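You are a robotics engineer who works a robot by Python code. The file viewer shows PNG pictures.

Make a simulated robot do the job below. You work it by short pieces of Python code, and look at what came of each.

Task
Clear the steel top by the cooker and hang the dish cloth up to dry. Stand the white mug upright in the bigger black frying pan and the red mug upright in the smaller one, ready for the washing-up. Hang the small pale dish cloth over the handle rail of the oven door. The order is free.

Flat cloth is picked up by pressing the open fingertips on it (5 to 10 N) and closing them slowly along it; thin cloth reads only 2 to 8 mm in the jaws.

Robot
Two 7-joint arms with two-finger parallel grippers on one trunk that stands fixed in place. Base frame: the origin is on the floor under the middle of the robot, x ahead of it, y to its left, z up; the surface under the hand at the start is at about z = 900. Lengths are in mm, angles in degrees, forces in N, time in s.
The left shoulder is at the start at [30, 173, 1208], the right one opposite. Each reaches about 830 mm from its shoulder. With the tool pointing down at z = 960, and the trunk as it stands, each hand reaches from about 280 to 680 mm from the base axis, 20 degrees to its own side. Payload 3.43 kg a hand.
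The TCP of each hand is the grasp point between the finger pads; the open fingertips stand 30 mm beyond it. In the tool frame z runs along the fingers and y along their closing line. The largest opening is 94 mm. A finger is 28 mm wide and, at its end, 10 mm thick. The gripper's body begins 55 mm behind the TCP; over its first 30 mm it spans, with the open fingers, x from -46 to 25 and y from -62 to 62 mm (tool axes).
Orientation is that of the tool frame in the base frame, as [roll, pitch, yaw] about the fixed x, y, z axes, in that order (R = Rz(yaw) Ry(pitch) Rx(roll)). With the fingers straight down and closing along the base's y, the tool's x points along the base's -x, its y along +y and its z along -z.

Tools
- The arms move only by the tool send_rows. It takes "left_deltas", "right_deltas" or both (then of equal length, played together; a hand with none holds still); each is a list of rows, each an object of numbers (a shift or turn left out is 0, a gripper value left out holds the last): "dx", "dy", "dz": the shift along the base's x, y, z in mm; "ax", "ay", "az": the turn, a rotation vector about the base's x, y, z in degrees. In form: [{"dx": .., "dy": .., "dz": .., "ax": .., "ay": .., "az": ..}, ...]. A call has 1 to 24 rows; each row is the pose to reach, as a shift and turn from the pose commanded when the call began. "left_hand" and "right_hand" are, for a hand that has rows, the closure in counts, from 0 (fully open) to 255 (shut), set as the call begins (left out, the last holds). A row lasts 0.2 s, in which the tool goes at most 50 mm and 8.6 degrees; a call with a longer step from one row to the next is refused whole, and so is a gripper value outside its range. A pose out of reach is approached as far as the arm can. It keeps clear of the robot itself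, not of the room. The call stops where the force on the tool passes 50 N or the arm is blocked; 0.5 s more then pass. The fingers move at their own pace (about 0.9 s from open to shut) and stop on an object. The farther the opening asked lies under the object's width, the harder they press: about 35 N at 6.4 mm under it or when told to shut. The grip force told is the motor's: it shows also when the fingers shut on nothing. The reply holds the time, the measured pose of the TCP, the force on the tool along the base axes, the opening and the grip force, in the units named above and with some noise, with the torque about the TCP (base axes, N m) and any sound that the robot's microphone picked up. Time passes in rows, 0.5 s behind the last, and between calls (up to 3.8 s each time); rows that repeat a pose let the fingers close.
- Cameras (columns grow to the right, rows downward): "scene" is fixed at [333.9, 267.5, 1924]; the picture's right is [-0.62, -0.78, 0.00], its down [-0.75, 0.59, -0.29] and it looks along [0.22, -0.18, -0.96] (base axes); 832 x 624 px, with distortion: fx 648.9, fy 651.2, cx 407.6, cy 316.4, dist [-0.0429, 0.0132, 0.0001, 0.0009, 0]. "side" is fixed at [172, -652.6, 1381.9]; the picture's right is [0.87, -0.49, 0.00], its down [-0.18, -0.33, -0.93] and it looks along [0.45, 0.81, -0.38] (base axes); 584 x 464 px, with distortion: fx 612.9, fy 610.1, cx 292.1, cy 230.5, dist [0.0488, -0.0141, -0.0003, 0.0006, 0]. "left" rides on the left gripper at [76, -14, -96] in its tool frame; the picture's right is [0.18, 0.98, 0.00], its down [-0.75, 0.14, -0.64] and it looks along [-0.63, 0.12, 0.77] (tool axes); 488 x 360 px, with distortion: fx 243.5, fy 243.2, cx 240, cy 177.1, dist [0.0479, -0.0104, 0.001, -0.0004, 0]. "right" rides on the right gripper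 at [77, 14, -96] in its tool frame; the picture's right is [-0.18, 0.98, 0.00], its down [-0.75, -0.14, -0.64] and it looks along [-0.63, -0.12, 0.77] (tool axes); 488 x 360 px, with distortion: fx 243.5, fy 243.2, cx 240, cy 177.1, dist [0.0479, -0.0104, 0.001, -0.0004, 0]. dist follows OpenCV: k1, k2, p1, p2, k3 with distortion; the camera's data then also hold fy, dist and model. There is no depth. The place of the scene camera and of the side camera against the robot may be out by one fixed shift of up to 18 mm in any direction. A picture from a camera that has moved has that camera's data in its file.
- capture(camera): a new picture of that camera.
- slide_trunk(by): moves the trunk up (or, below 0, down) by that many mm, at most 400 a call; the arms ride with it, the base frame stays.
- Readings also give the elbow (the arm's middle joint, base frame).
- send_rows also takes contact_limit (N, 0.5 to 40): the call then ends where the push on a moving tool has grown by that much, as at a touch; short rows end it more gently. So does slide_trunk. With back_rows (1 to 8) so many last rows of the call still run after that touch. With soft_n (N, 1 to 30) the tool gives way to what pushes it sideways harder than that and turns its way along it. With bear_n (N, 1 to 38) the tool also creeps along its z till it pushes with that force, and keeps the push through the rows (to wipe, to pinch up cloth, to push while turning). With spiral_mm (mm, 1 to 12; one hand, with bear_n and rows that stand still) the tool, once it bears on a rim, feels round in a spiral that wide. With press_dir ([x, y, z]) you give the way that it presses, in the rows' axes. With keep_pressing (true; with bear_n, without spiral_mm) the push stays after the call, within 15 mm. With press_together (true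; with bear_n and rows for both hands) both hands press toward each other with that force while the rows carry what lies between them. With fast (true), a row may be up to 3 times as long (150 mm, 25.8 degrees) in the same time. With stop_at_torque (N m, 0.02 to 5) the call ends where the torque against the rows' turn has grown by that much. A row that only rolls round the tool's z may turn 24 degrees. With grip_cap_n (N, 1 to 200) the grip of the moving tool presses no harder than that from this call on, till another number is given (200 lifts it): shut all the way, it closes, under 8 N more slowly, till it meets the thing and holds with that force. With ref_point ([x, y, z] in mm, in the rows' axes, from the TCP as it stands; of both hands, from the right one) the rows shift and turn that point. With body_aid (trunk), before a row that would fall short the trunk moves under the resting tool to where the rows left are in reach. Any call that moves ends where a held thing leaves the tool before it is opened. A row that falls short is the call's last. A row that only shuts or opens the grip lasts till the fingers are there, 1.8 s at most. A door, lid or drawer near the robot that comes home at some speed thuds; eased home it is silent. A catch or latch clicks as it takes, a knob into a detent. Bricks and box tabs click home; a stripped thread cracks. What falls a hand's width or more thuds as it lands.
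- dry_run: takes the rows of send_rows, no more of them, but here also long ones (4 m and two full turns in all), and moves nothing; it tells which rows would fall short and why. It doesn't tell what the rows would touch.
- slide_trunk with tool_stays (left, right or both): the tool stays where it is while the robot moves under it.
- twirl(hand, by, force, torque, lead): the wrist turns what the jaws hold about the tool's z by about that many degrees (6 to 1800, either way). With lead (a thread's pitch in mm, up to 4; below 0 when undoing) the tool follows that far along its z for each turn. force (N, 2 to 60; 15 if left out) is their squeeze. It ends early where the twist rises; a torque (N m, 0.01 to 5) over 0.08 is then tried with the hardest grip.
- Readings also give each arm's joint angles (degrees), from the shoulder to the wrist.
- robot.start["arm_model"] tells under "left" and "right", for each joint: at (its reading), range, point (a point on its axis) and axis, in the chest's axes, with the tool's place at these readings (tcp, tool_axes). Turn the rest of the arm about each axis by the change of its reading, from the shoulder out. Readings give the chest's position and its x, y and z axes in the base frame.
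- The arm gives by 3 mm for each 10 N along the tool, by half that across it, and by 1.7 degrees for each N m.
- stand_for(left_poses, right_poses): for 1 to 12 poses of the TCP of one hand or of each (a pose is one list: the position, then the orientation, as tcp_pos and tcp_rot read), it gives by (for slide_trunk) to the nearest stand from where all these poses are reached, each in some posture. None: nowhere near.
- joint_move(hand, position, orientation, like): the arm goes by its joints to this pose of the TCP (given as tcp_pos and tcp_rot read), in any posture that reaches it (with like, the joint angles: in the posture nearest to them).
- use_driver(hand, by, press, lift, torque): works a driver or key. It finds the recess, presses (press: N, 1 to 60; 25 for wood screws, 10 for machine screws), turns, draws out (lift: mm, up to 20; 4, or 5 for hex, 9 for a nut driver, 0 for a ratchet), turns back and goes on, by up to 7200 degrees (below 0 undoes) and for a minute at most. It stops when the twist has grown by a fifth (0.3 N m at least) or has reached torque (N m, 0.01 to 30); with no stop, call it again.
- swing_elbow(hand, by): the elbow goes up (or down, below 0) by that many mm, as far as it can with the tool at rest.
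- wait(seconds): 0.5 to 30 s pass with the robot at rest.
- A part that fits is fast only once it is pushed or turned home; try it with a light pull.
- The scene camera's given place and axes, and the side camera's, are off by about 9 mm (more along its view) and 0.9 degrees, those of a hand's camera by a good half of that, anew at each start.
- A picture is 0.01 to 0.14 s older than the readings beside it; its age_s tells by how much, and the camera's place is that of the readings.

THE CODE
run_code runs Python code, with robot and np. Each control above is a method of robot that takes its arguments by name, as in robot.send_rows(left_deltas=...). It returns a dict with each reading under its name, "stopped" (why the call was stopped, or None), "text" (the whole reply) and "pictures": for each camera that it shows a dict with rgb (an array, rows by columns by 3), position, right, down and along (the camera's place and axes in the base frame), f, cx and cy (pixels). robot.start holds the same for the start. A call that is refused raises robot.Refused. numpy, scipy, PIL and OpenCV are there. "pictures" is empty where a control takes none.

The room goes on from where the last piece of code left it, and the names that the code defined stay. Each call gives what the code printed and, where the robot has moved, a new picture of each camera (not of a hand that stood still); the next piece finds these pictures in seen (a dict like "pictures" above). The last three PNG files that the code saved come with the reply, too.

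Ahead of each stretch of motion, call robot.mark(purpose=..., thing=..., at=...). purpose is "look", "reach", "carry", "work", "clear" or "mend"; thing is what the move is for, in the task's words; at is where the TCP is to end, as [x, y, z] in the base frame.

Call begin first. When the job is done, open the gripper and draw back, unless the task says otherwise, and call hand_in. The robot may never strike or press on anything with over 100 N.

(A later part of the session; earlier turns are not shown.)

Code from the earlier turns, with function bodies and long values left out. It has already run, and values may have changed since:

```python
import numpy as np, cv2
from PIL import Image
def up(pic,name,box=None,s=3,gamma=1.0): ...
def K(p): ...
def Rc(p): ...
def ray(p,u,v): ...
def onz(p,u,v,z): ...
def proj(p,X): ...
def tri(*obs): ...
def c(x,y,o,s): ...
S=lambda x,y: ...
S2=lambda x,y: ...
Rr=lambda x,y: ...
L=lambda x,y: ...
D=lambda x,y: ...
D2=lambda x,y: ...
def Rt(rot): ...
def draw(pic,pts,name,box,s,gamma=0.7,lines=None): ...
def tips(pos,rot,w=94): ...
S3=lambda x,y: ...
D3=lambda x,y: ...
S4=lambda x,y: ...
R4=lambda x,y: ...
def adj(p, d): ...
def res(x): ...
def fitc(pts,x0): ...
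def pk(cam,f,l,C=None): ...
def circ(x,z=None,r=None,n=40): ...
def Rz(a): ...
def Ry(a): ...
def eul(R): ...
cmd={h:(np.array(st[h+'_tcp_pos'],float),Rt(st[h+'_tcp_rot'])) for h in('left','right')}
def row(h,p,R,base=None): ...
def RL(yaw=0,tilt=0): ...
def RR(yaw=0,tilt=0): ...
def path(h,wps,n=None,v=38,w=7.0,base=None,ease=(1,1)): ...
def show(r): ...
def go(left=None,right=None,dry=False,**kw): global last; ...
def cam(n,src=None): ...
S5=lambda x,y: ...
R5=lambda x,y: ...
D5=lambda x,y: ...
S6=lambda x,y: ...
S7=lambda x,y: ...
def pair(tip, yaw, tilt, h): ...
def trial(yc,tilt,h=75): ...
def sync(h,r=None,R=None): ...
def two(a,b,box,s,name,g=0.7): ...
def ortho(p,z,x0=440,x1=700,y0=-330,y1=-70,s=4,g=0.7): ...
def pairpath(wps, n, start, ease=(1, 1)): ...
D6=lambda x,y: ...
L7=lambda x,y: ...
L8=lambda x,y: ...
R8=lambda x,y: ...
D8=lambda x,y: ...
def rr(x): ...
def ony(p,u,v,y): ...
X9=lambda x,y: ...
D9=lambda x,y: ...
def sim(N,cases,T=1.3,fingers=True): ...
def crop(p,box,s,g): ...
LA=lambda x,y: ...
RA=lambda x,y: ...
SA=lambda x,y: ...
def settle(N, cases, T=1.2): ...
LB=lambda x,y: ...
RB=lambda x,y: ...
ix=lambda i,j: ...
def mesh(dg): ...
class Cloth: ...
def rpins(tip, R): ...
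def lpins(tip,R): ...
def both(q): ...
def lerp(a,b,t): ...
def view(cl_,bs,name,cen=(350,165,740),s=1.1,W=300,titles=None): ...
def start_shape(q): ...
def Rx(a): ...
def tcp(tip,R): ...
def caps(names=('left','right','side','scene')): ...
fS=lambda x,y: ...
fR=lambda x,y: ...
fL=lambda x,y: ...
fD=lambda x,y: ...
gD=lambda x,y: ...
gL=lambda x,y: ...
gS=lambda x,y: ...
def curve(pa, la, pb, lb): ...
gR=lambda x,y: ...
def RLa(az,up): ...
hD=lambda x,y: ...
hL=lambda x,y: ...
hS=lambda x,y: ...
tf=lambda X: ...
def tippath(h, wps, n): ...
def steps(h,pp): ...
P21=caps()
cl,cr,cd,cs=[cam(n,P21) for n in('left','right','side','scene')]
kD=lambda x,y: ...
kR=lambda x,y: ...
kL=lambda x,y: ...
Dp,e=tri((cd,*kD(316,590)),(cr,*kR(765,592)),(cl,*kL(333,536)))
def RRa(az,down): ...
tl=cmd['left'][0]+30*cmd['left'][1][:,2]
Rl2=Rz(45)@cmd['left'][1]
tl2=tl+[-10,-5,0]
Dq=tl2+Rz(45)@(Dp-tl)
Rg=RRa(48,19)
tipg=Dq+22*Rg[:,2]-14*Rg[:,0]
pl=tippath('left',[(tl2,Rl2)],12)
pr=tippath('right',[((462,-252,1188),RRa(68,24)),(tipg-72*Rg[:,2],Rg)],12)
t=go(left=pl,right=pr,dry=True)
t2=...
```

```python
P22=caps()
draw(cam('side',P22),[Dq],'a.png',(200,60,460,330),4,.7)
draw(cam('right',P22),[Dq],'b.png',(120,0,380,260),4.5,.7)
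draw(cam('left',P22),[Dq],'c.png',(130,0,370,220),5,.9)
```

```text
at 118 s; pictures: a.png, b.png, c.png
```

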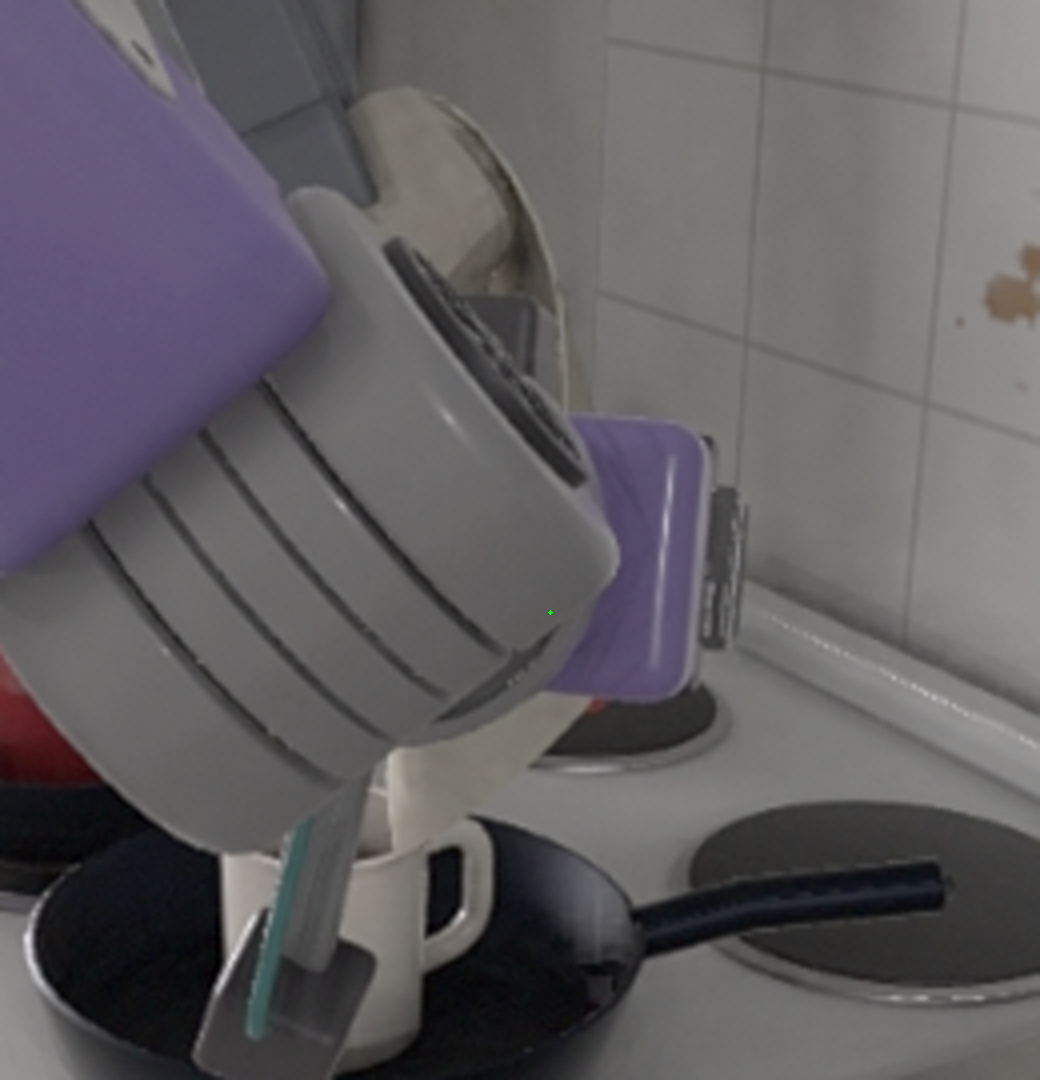

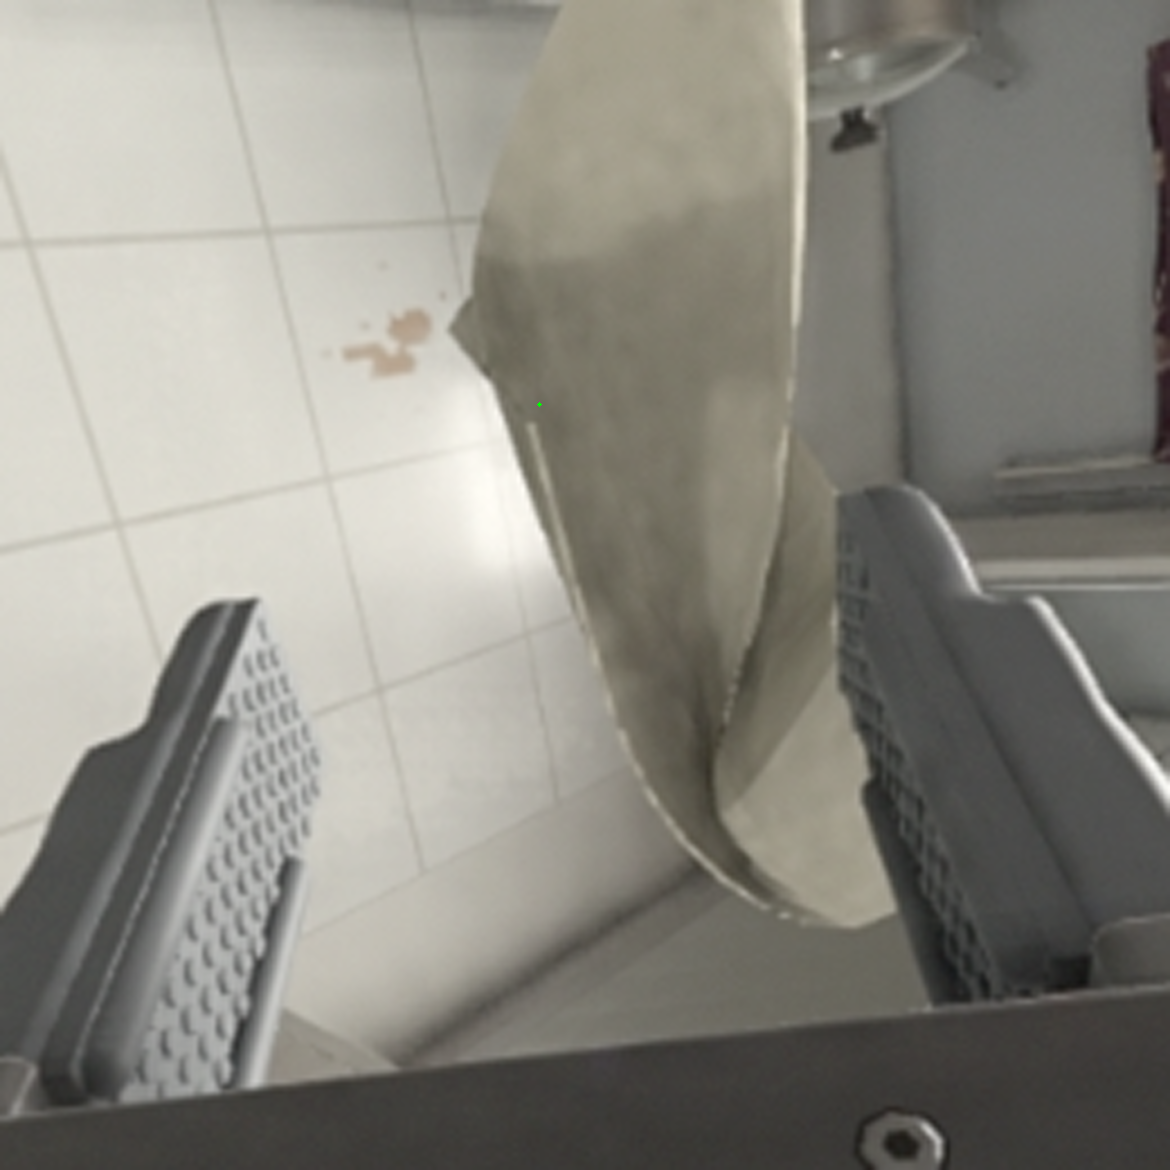

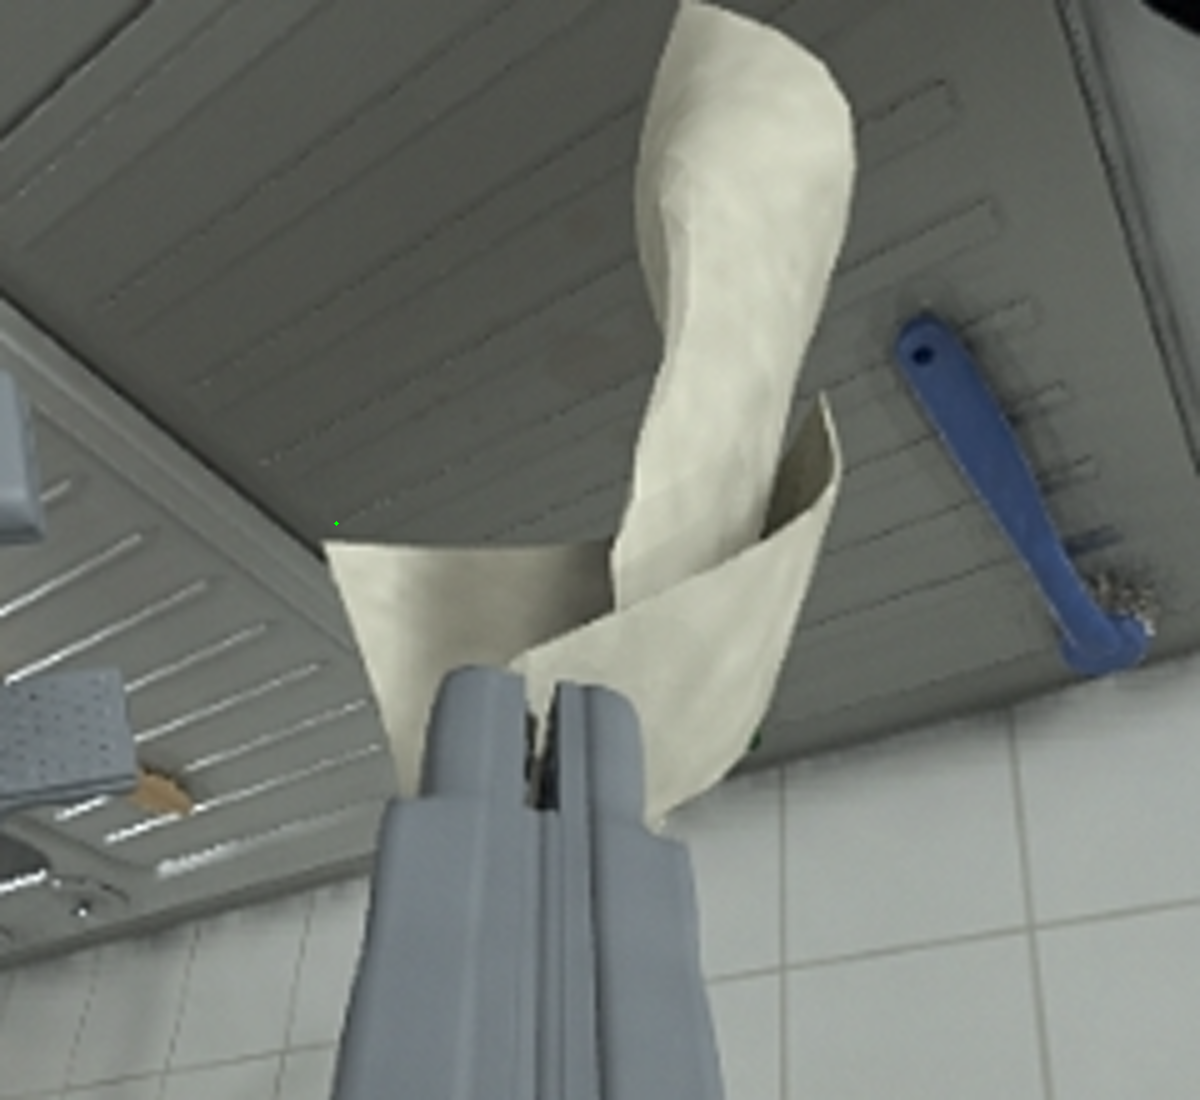

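```python
import inspect
print(cmd)
P23=caps()
from PIL import Image
Image.fromarray(P23['right']['rgb']).resize((976,720),Image.LANCZOS).save('r.png')
Image.fromarray(P23['left']['rgb']).resize((976,720),Image.LANCZOS).save('l.png')
Image.fromarray(P23['side']['rgb']).resize((1168,928),Image.LANCZOS).save('s.png')
```

```text
{'left': (array([ 460.13491284,  -96.61346069, 1287.7       ]), array([[-0.64085638,  0.70710678,  0.29883624],
       [ 0.64085638,  0.70710678, -0.29883624],
       [-0.42261826,  0.        , -0.90630779]])), 'right': (array([ 443.61273374, -229.41259654, 1209.28271241]), array([[-2.17847617e-01, -7.43144825e-01,  6.32675418e-01],
       [-2.41944289e-01,  6.69130606e-01,  7.02657237e-01],
       [-9.45518576e-01,  4.99600361e-16, -3.25568154e-01]]))}
at 118 s; pictures: r.png, l.png, s.png
```

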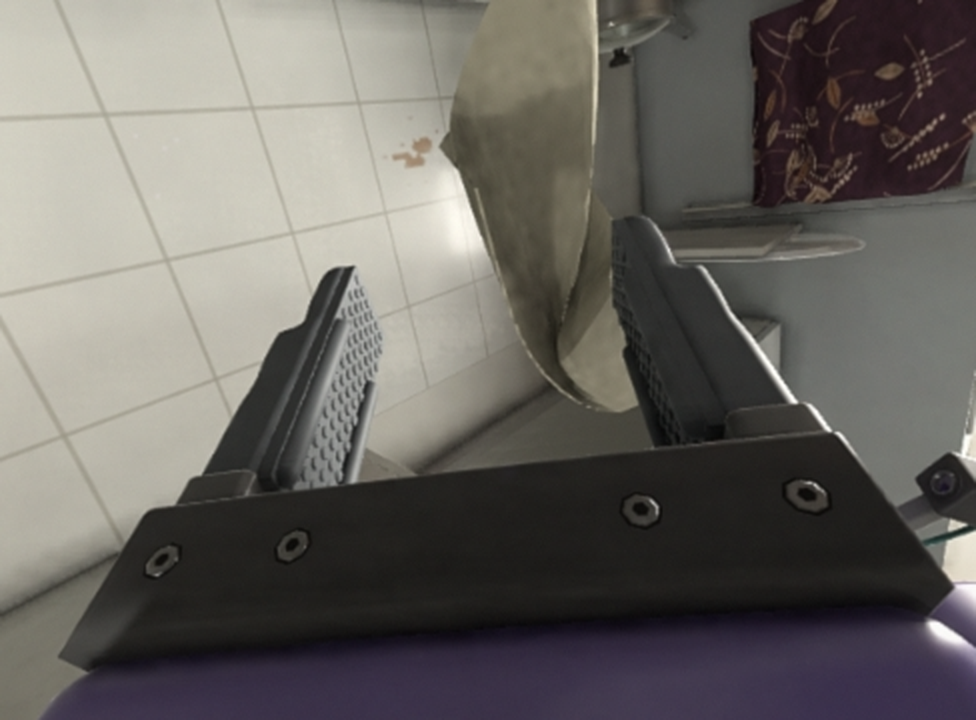

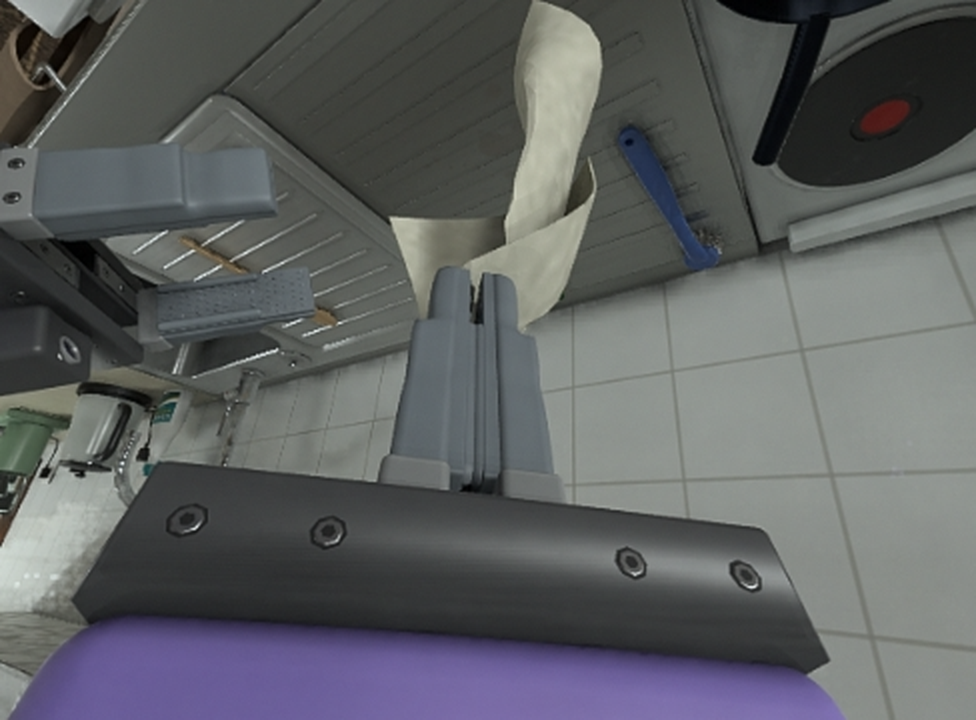

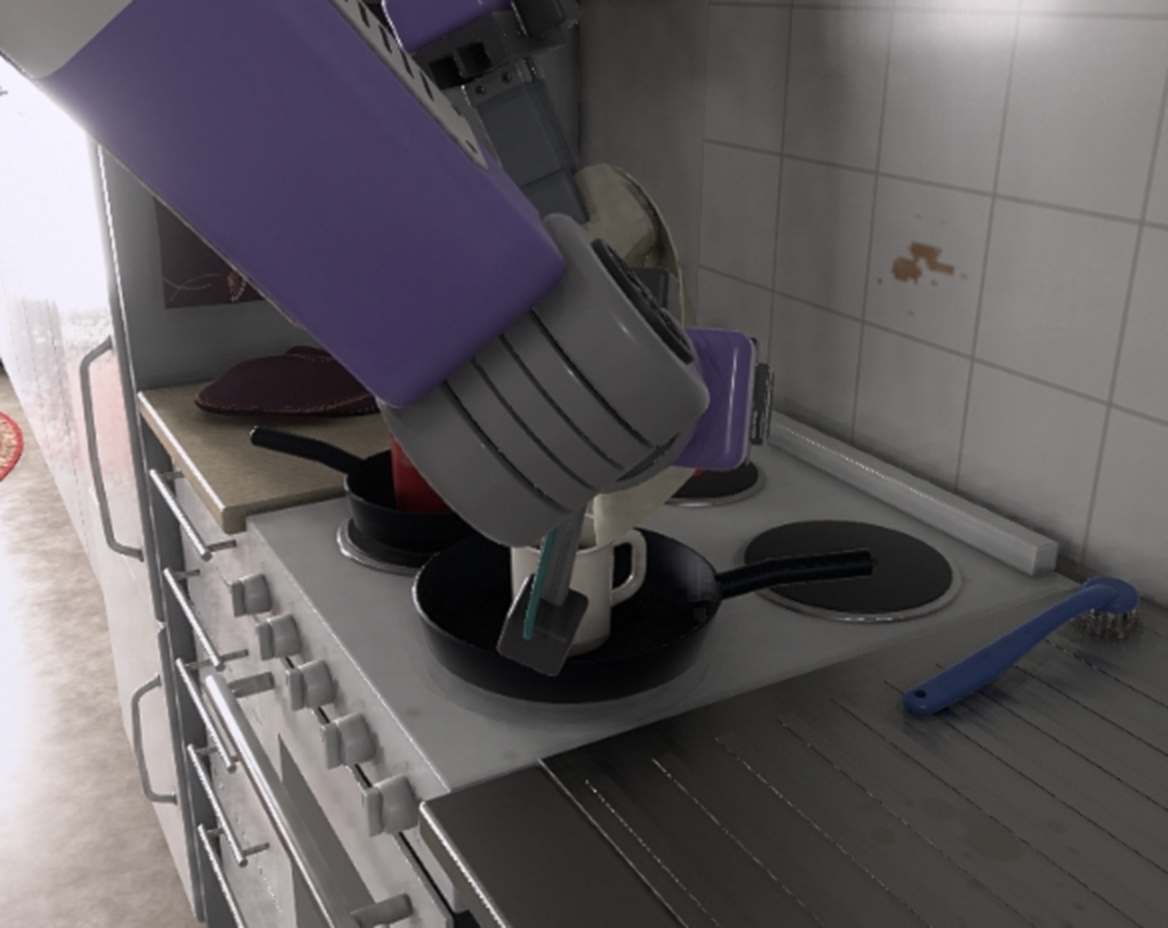

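```python
cr=cam('right',P23);cl=cam('left',P23)
D,res=tri((cr,*c(532,425,(120,0),4.5)),(cl,*c(324,541,(130,0),5)))
print(D,res,Dq)
draw(cr,np.array([D]),'r.png',(120,0,360,240),4.5,0.7)
draw(cl,np.array([D]),'l.png',(130,0,330,200),5,0.7)
print(Rg)
```

```text
[ 491.2 -179.2 1173.1] [0.4, 0.4] [ 491.17690053 -176.58723764 1170.        ]
[[-2.17847617e-01 -7.43144825e-01  6.32675418e-01]
 [-2.41944289e-01  6.69130606e-01  7.02657237e-01]
 [-9.45518576e-01  3.65610528e-16 -3.25568154e-01]]
at 118 s; pictures: r.png, l.png
```

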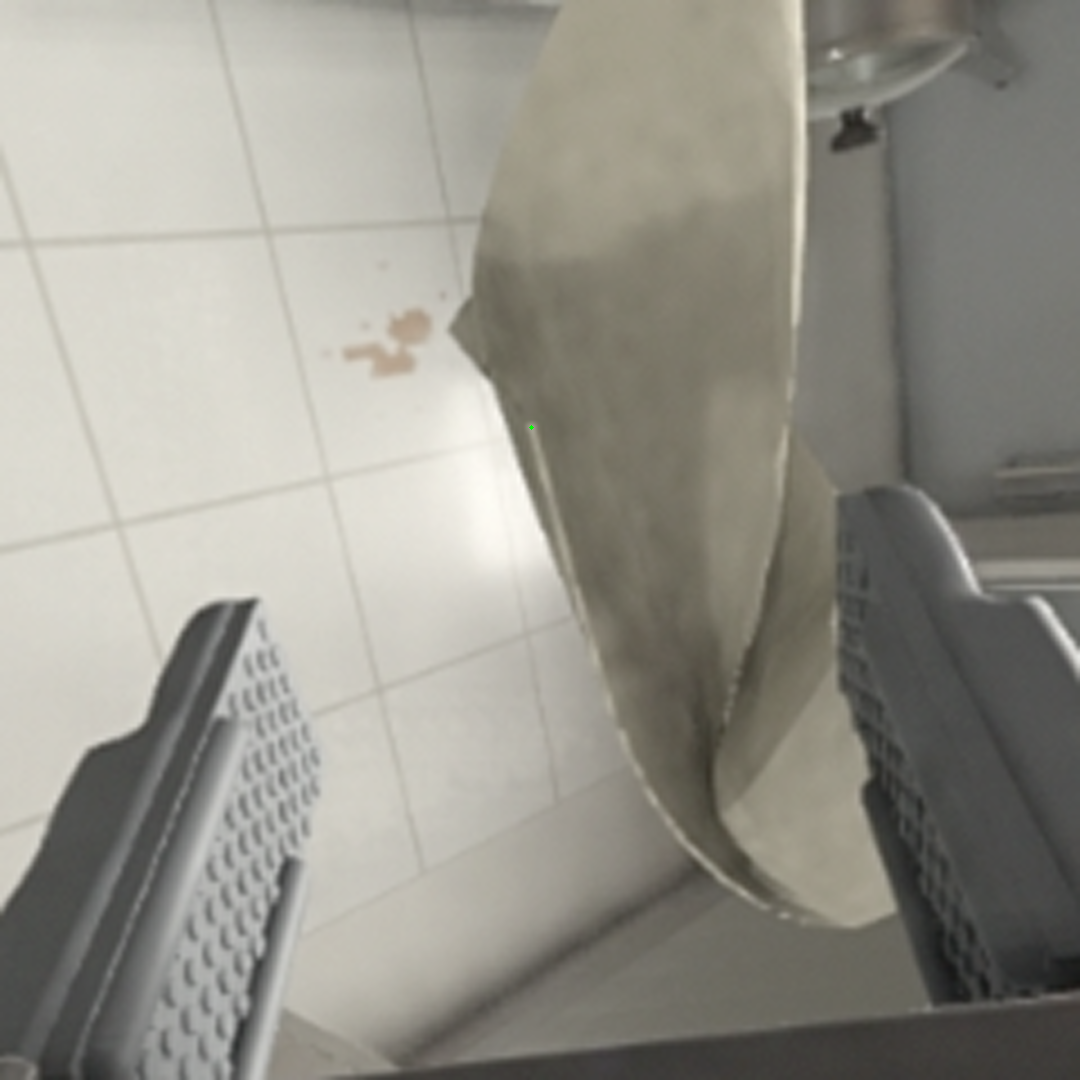

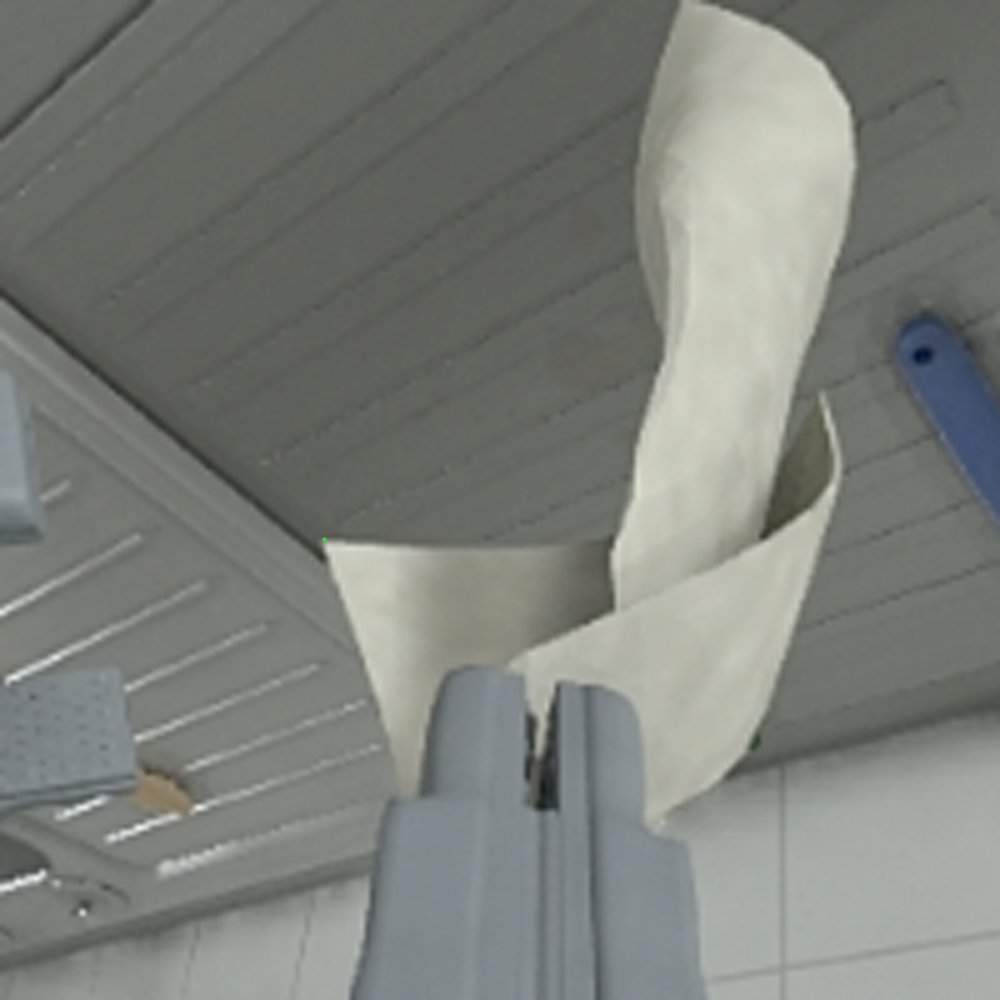

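```python
tipg=D+23*Rg[:,2]-12*Rg[:,0]
print(tipg, tcp(tipg,Rg)[0])
robot.mark(purpose='mend',thing='dish cloth',at=[float(x) for x in tcp(tipg,Rg)[0]])
pp=path('right',[tcp(tipg,Rg)],n=7)
print(steps('right',pp))
r=go(right=pp)
P24=caps()
cr=cam('right',P24);cl=cam('left',P24)
draw(cr,np.array([D]),'r.png',(120,40,360,280),4.5,0.7)
draw(cl,np.array([D]),'l.png',(100,0,330,200),5,0.7)
```

```text
[ 508.36570601 -160.13555208 1176.95815535] [ 489.38544347 -181.21526919 1186.72519999]
(np.float64(16.7), np.float64(0.0))
stopped: None t 120.0
left [460.6, -96.5, 1287.4] [179.6, 25.0, 134.9] F [0.0, -1.2, -1.4] T [0.02, -0.01, 0.01] w 1.9 gf 22.5 el [186.4, 174.5, 1492.7] q [-29.3, 28.3, 12.3, 86.7, -22.7, 55.0, 2.7]
right [489.5, -181.2, 1187.5] [179.5, 70.7, -132.6] F [0.3, 0.1, -0.4] T [-0.02, -0.02, 0.01] w 72.0 gf 0.0 el [142.8, -344.2, 1462.5] q [38.0, 18.3, 19.7, 121.4, 81.5, 41.9, -143.0]
   right joints allow a turn about the tool's z of: [310.0, -30.0]
   trunk travel left (down, up): [-325.0, 85.0]
   chest position: [0.5, -0.6, 1207.8]
at 120 s; pictures: scene, right, side, r.png, l.png
```

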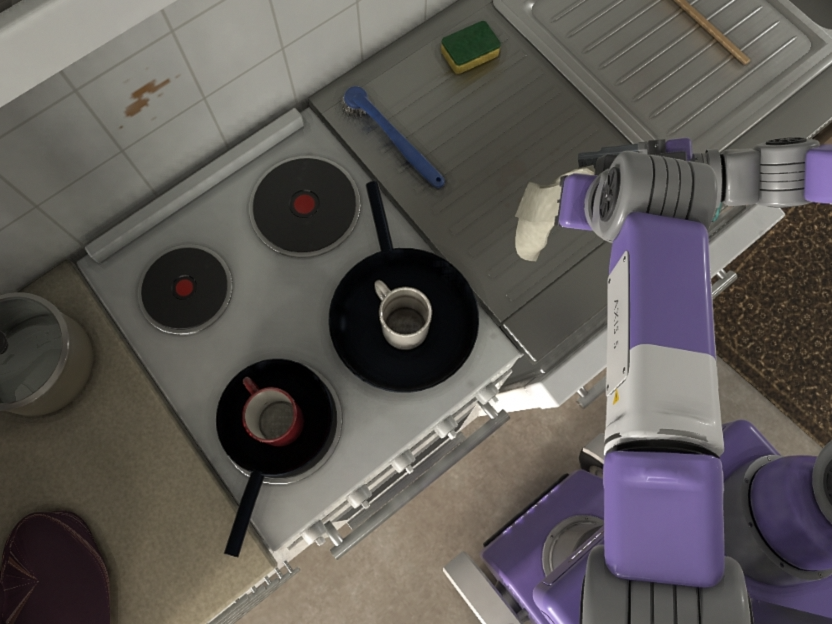

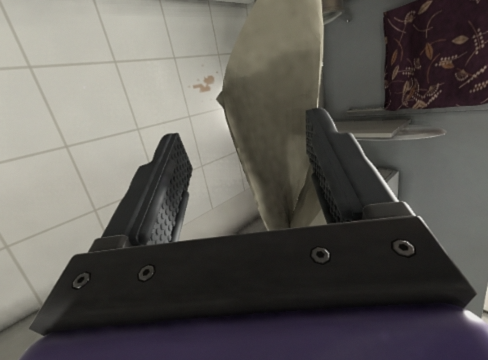

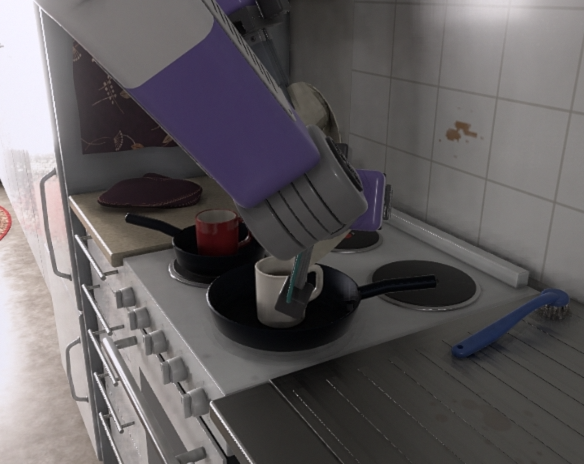

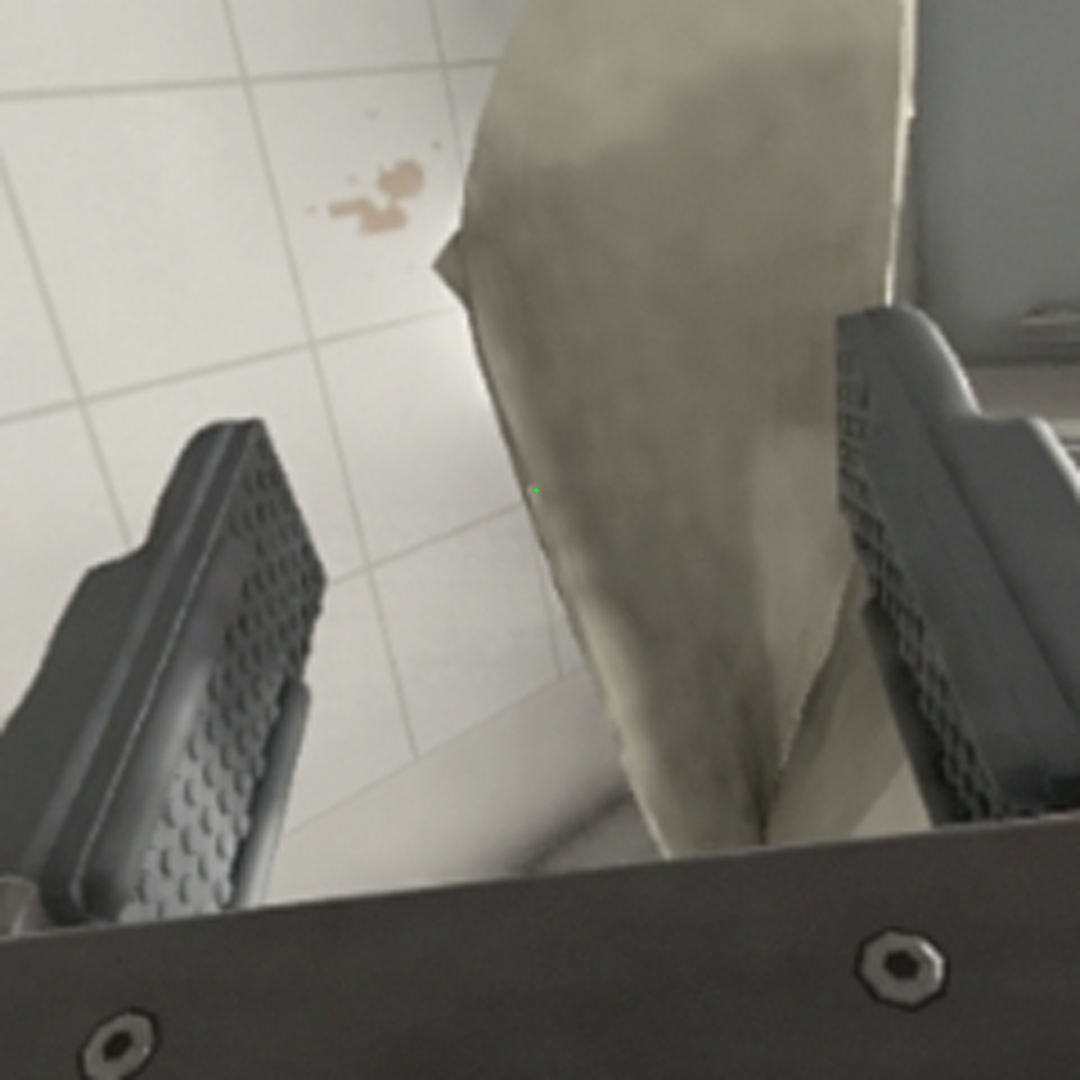

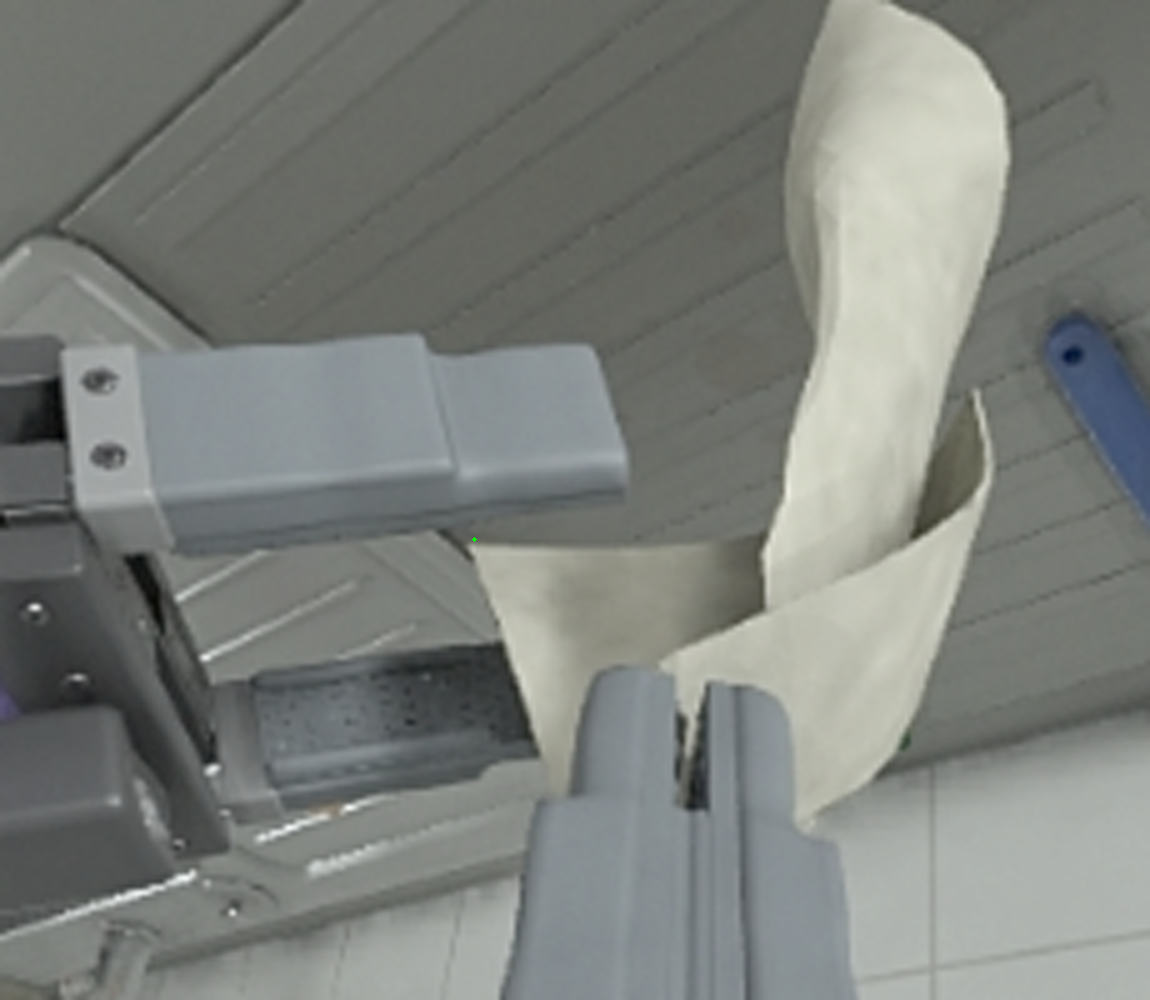

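```python
r=go(right=[cmd['right']],right_hand=255,grip_cap_n=20)
P25=caps()
cr=cam('right',P25);cl=cam('left',P25)
draw(cr,np.array([D]),'r.png',(120,40,360,280),4.5,0.7)
draw(cl,np.array([D]),'l.png',(100,0,330,200),5,0.7)
```

```text
stopped: None t 123.4
left [460.5, -96.5, 1287.4] [179.6, 25.0, 134.9] F [0.7, -0.5, -1.2] T [-0.02, -0.03, -0.03] w 1.9 gf 22.3 el [186.4, 174.5, 1492.7] q [-29.3, 28.3, 12.3, 86.7, -22.7, 55.0, 2.7]
right [489.5, -181.2, 1187.6] [179.6, 70.7, -132.6] F [-1.2, 0.2, 0.8] T [-0.01, 0.01, -0.03] w 2.3 gf 22.7 el [142.8, -344.2, 1462.5] q [38.0, 18.3, 19.7, 121.3, 81.6, 41.9, -143.0]
   right joints allow a turn about the tool's z of: [310.0, -30.0]
   trunk travel left (down, up): [-325.0, 85.0]
   chest position: [0.4, -0.5, 1207.8]
at 123 s; pictures: scene, right, side, r.png, l.png
```

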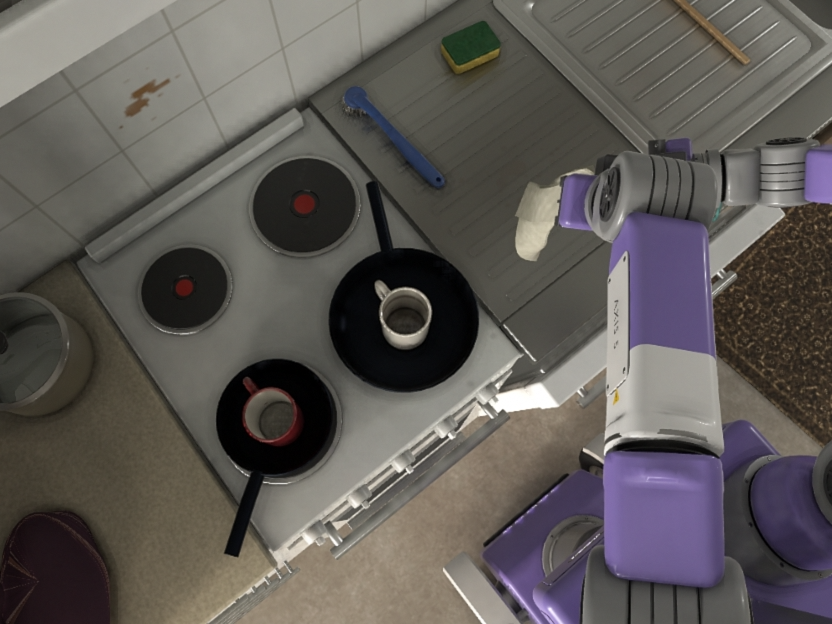

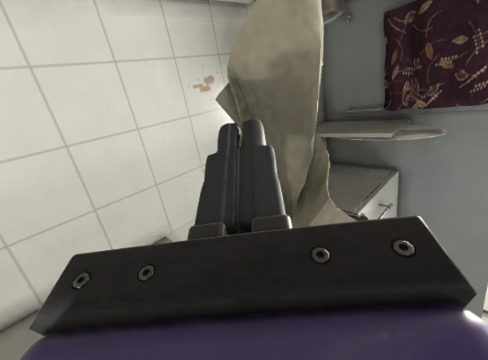

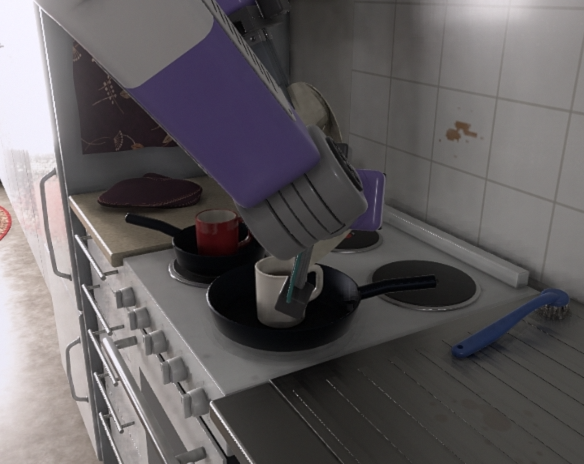

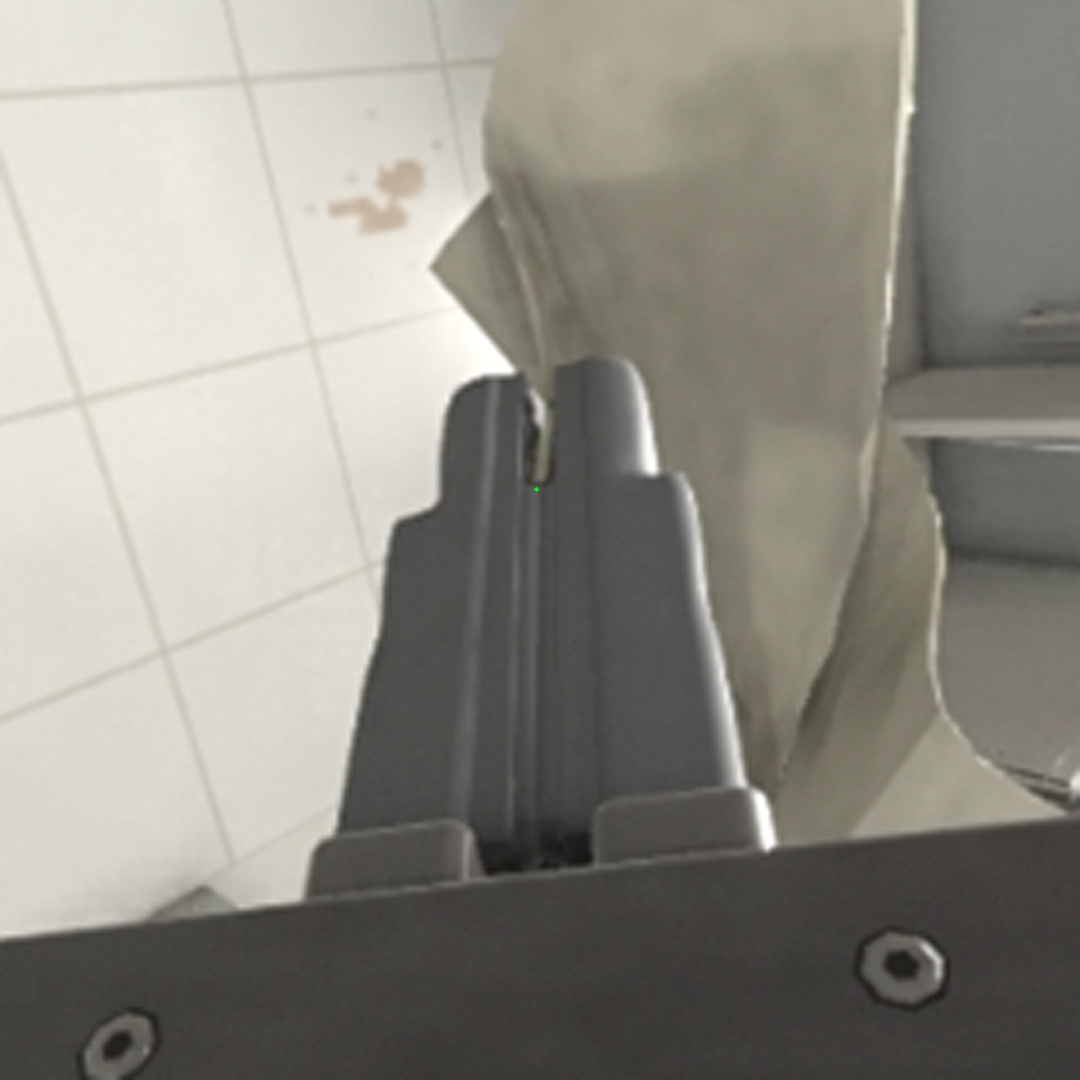

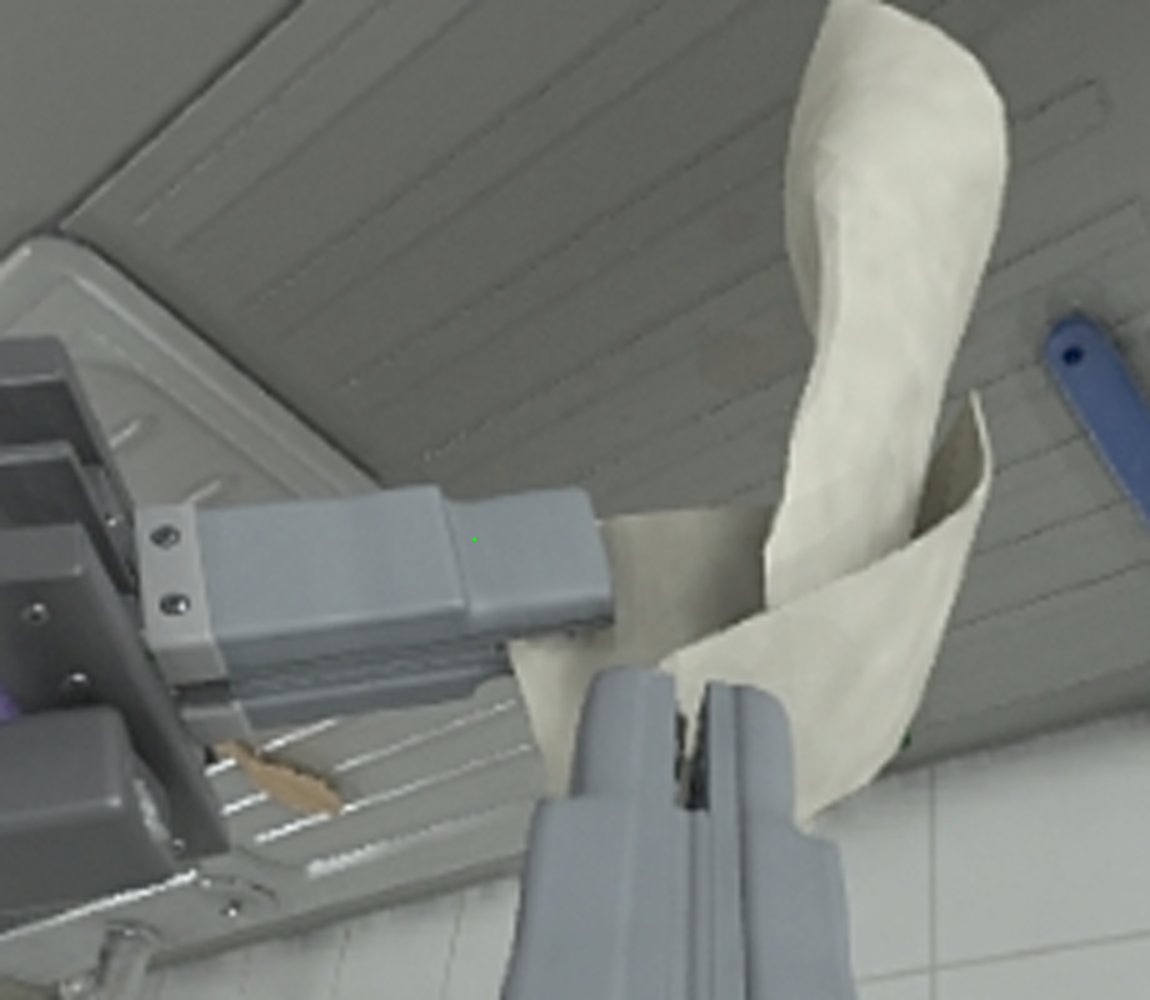

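```python
def corner(h,pose):
    p,R=pose
    return p+R@(np.array([14,0,5.]) if h=='left' else np.array([12,0,7.]))
n=22
pl=tippath('left',[((468,-100,1205),RL(20)),((460,-80,1145),RL())],n)
pr=tippath('right',[((488,-215,1158),RRa(70,55)),((460,-242,1145),RR())],n)
print(steps('left',pl),steps('right',pr))
print([round(float(np.linalg.norm(corner('left',a)-corner('right',b)))) for a,b in zip(pl,pr)])
print(np.round(RL(),2),np.round(RR(),2))
print(go(left=pl,right=pr,dry=True))
```

```text
(np.float64(7.1), np.float64(3.7)) (np.float64(6.7), np.float64(4.4))
[143, 144, 146, 148, 150, 153, 155, 157, 159, 161, 162, 164, 166, 169, 172, 175, 178, 181, 184, 186, 188, 188]
[[-0.  1.  0.]
 [ 1.  0.  0.]
 [ 0.  0. -1.]] [[-0. -1. -0.]
 [-1.  0.  0.]
 [ 0.  0. -1.]]
every row is in reach
at 123 s; pictures: scene, side
```

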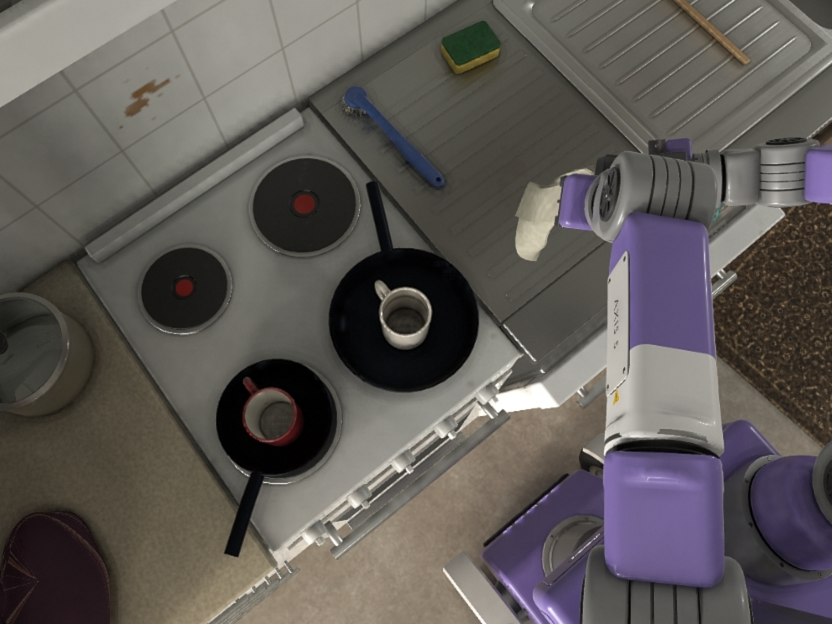

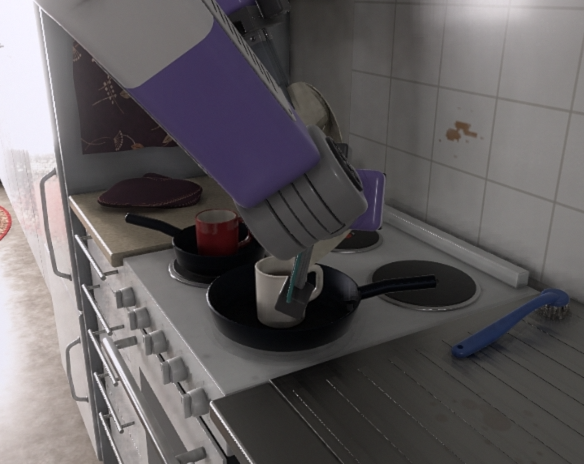

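```python
n=17
pl=tippath('left',[((468,-100,1205),RL(20)),((460,-80,1145),RL())],n)
pr=tippath('right',[((488,-215,1158),RRa(70,55)),((460,-242,1145),RR())],n)
print(steps('left',pl),steps('right',pr))
robot.mark(purpose='mend',thing='dish cloth',at=[460,-161,1175])
r=go(left=pl,right=pr)
P26=caps()
Image.fromarray(crop(P26['left'],(0,0,488,360),2,0.8)).save('l.png')
Image.fromarray(crop(P26['right'],(0,0,488,360),2,0.8)).save('r.png')
Image.fromarray(crop(P26['side'],(0,0,584,464),2,0.7)).save('s.png')
```

```text
(np.float64(9.5), np.float64(5.0)) (np.float64(8.7), np.float64(6.0))
stopped: None t 127.2
left [461.2, -80.1, 1175.0] [179.6, -0.1, 90.2] F [-0.1, 0.2, -0.7] T [0.02, -0.02, 0.02] w 1.9 gf 21.8 el [257.9, 133.3, 1436.9] q [-24.4, 46.0, 17.3, 77.5, -29.7, 73.3, -39.4]
right [460.3, -243.4, 1176.3] [-180.0, -0.4, -90.1] F [0.3, -0.4, -0.8] T [-0.04, -0.03, -0.03] w 1.9 gf 22.1 el [176.0, -274.2, 1477.3] q [0.6, 20.9, 0.0, 95.9, -22.7, 64.8, -80.5]
   left joints allow a turn about the tool's z of: [150.0, -270.0]
   right joints allow a turn about the tool's z of: [320.0, -100.0]
   trunk travel left (down, up): [-325.0, 85.0]
   chest position: [0.4, -0.5, 1207.8]
at 129 s; pictures: scene, right, left, side, l.png, r.png, s.png
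```

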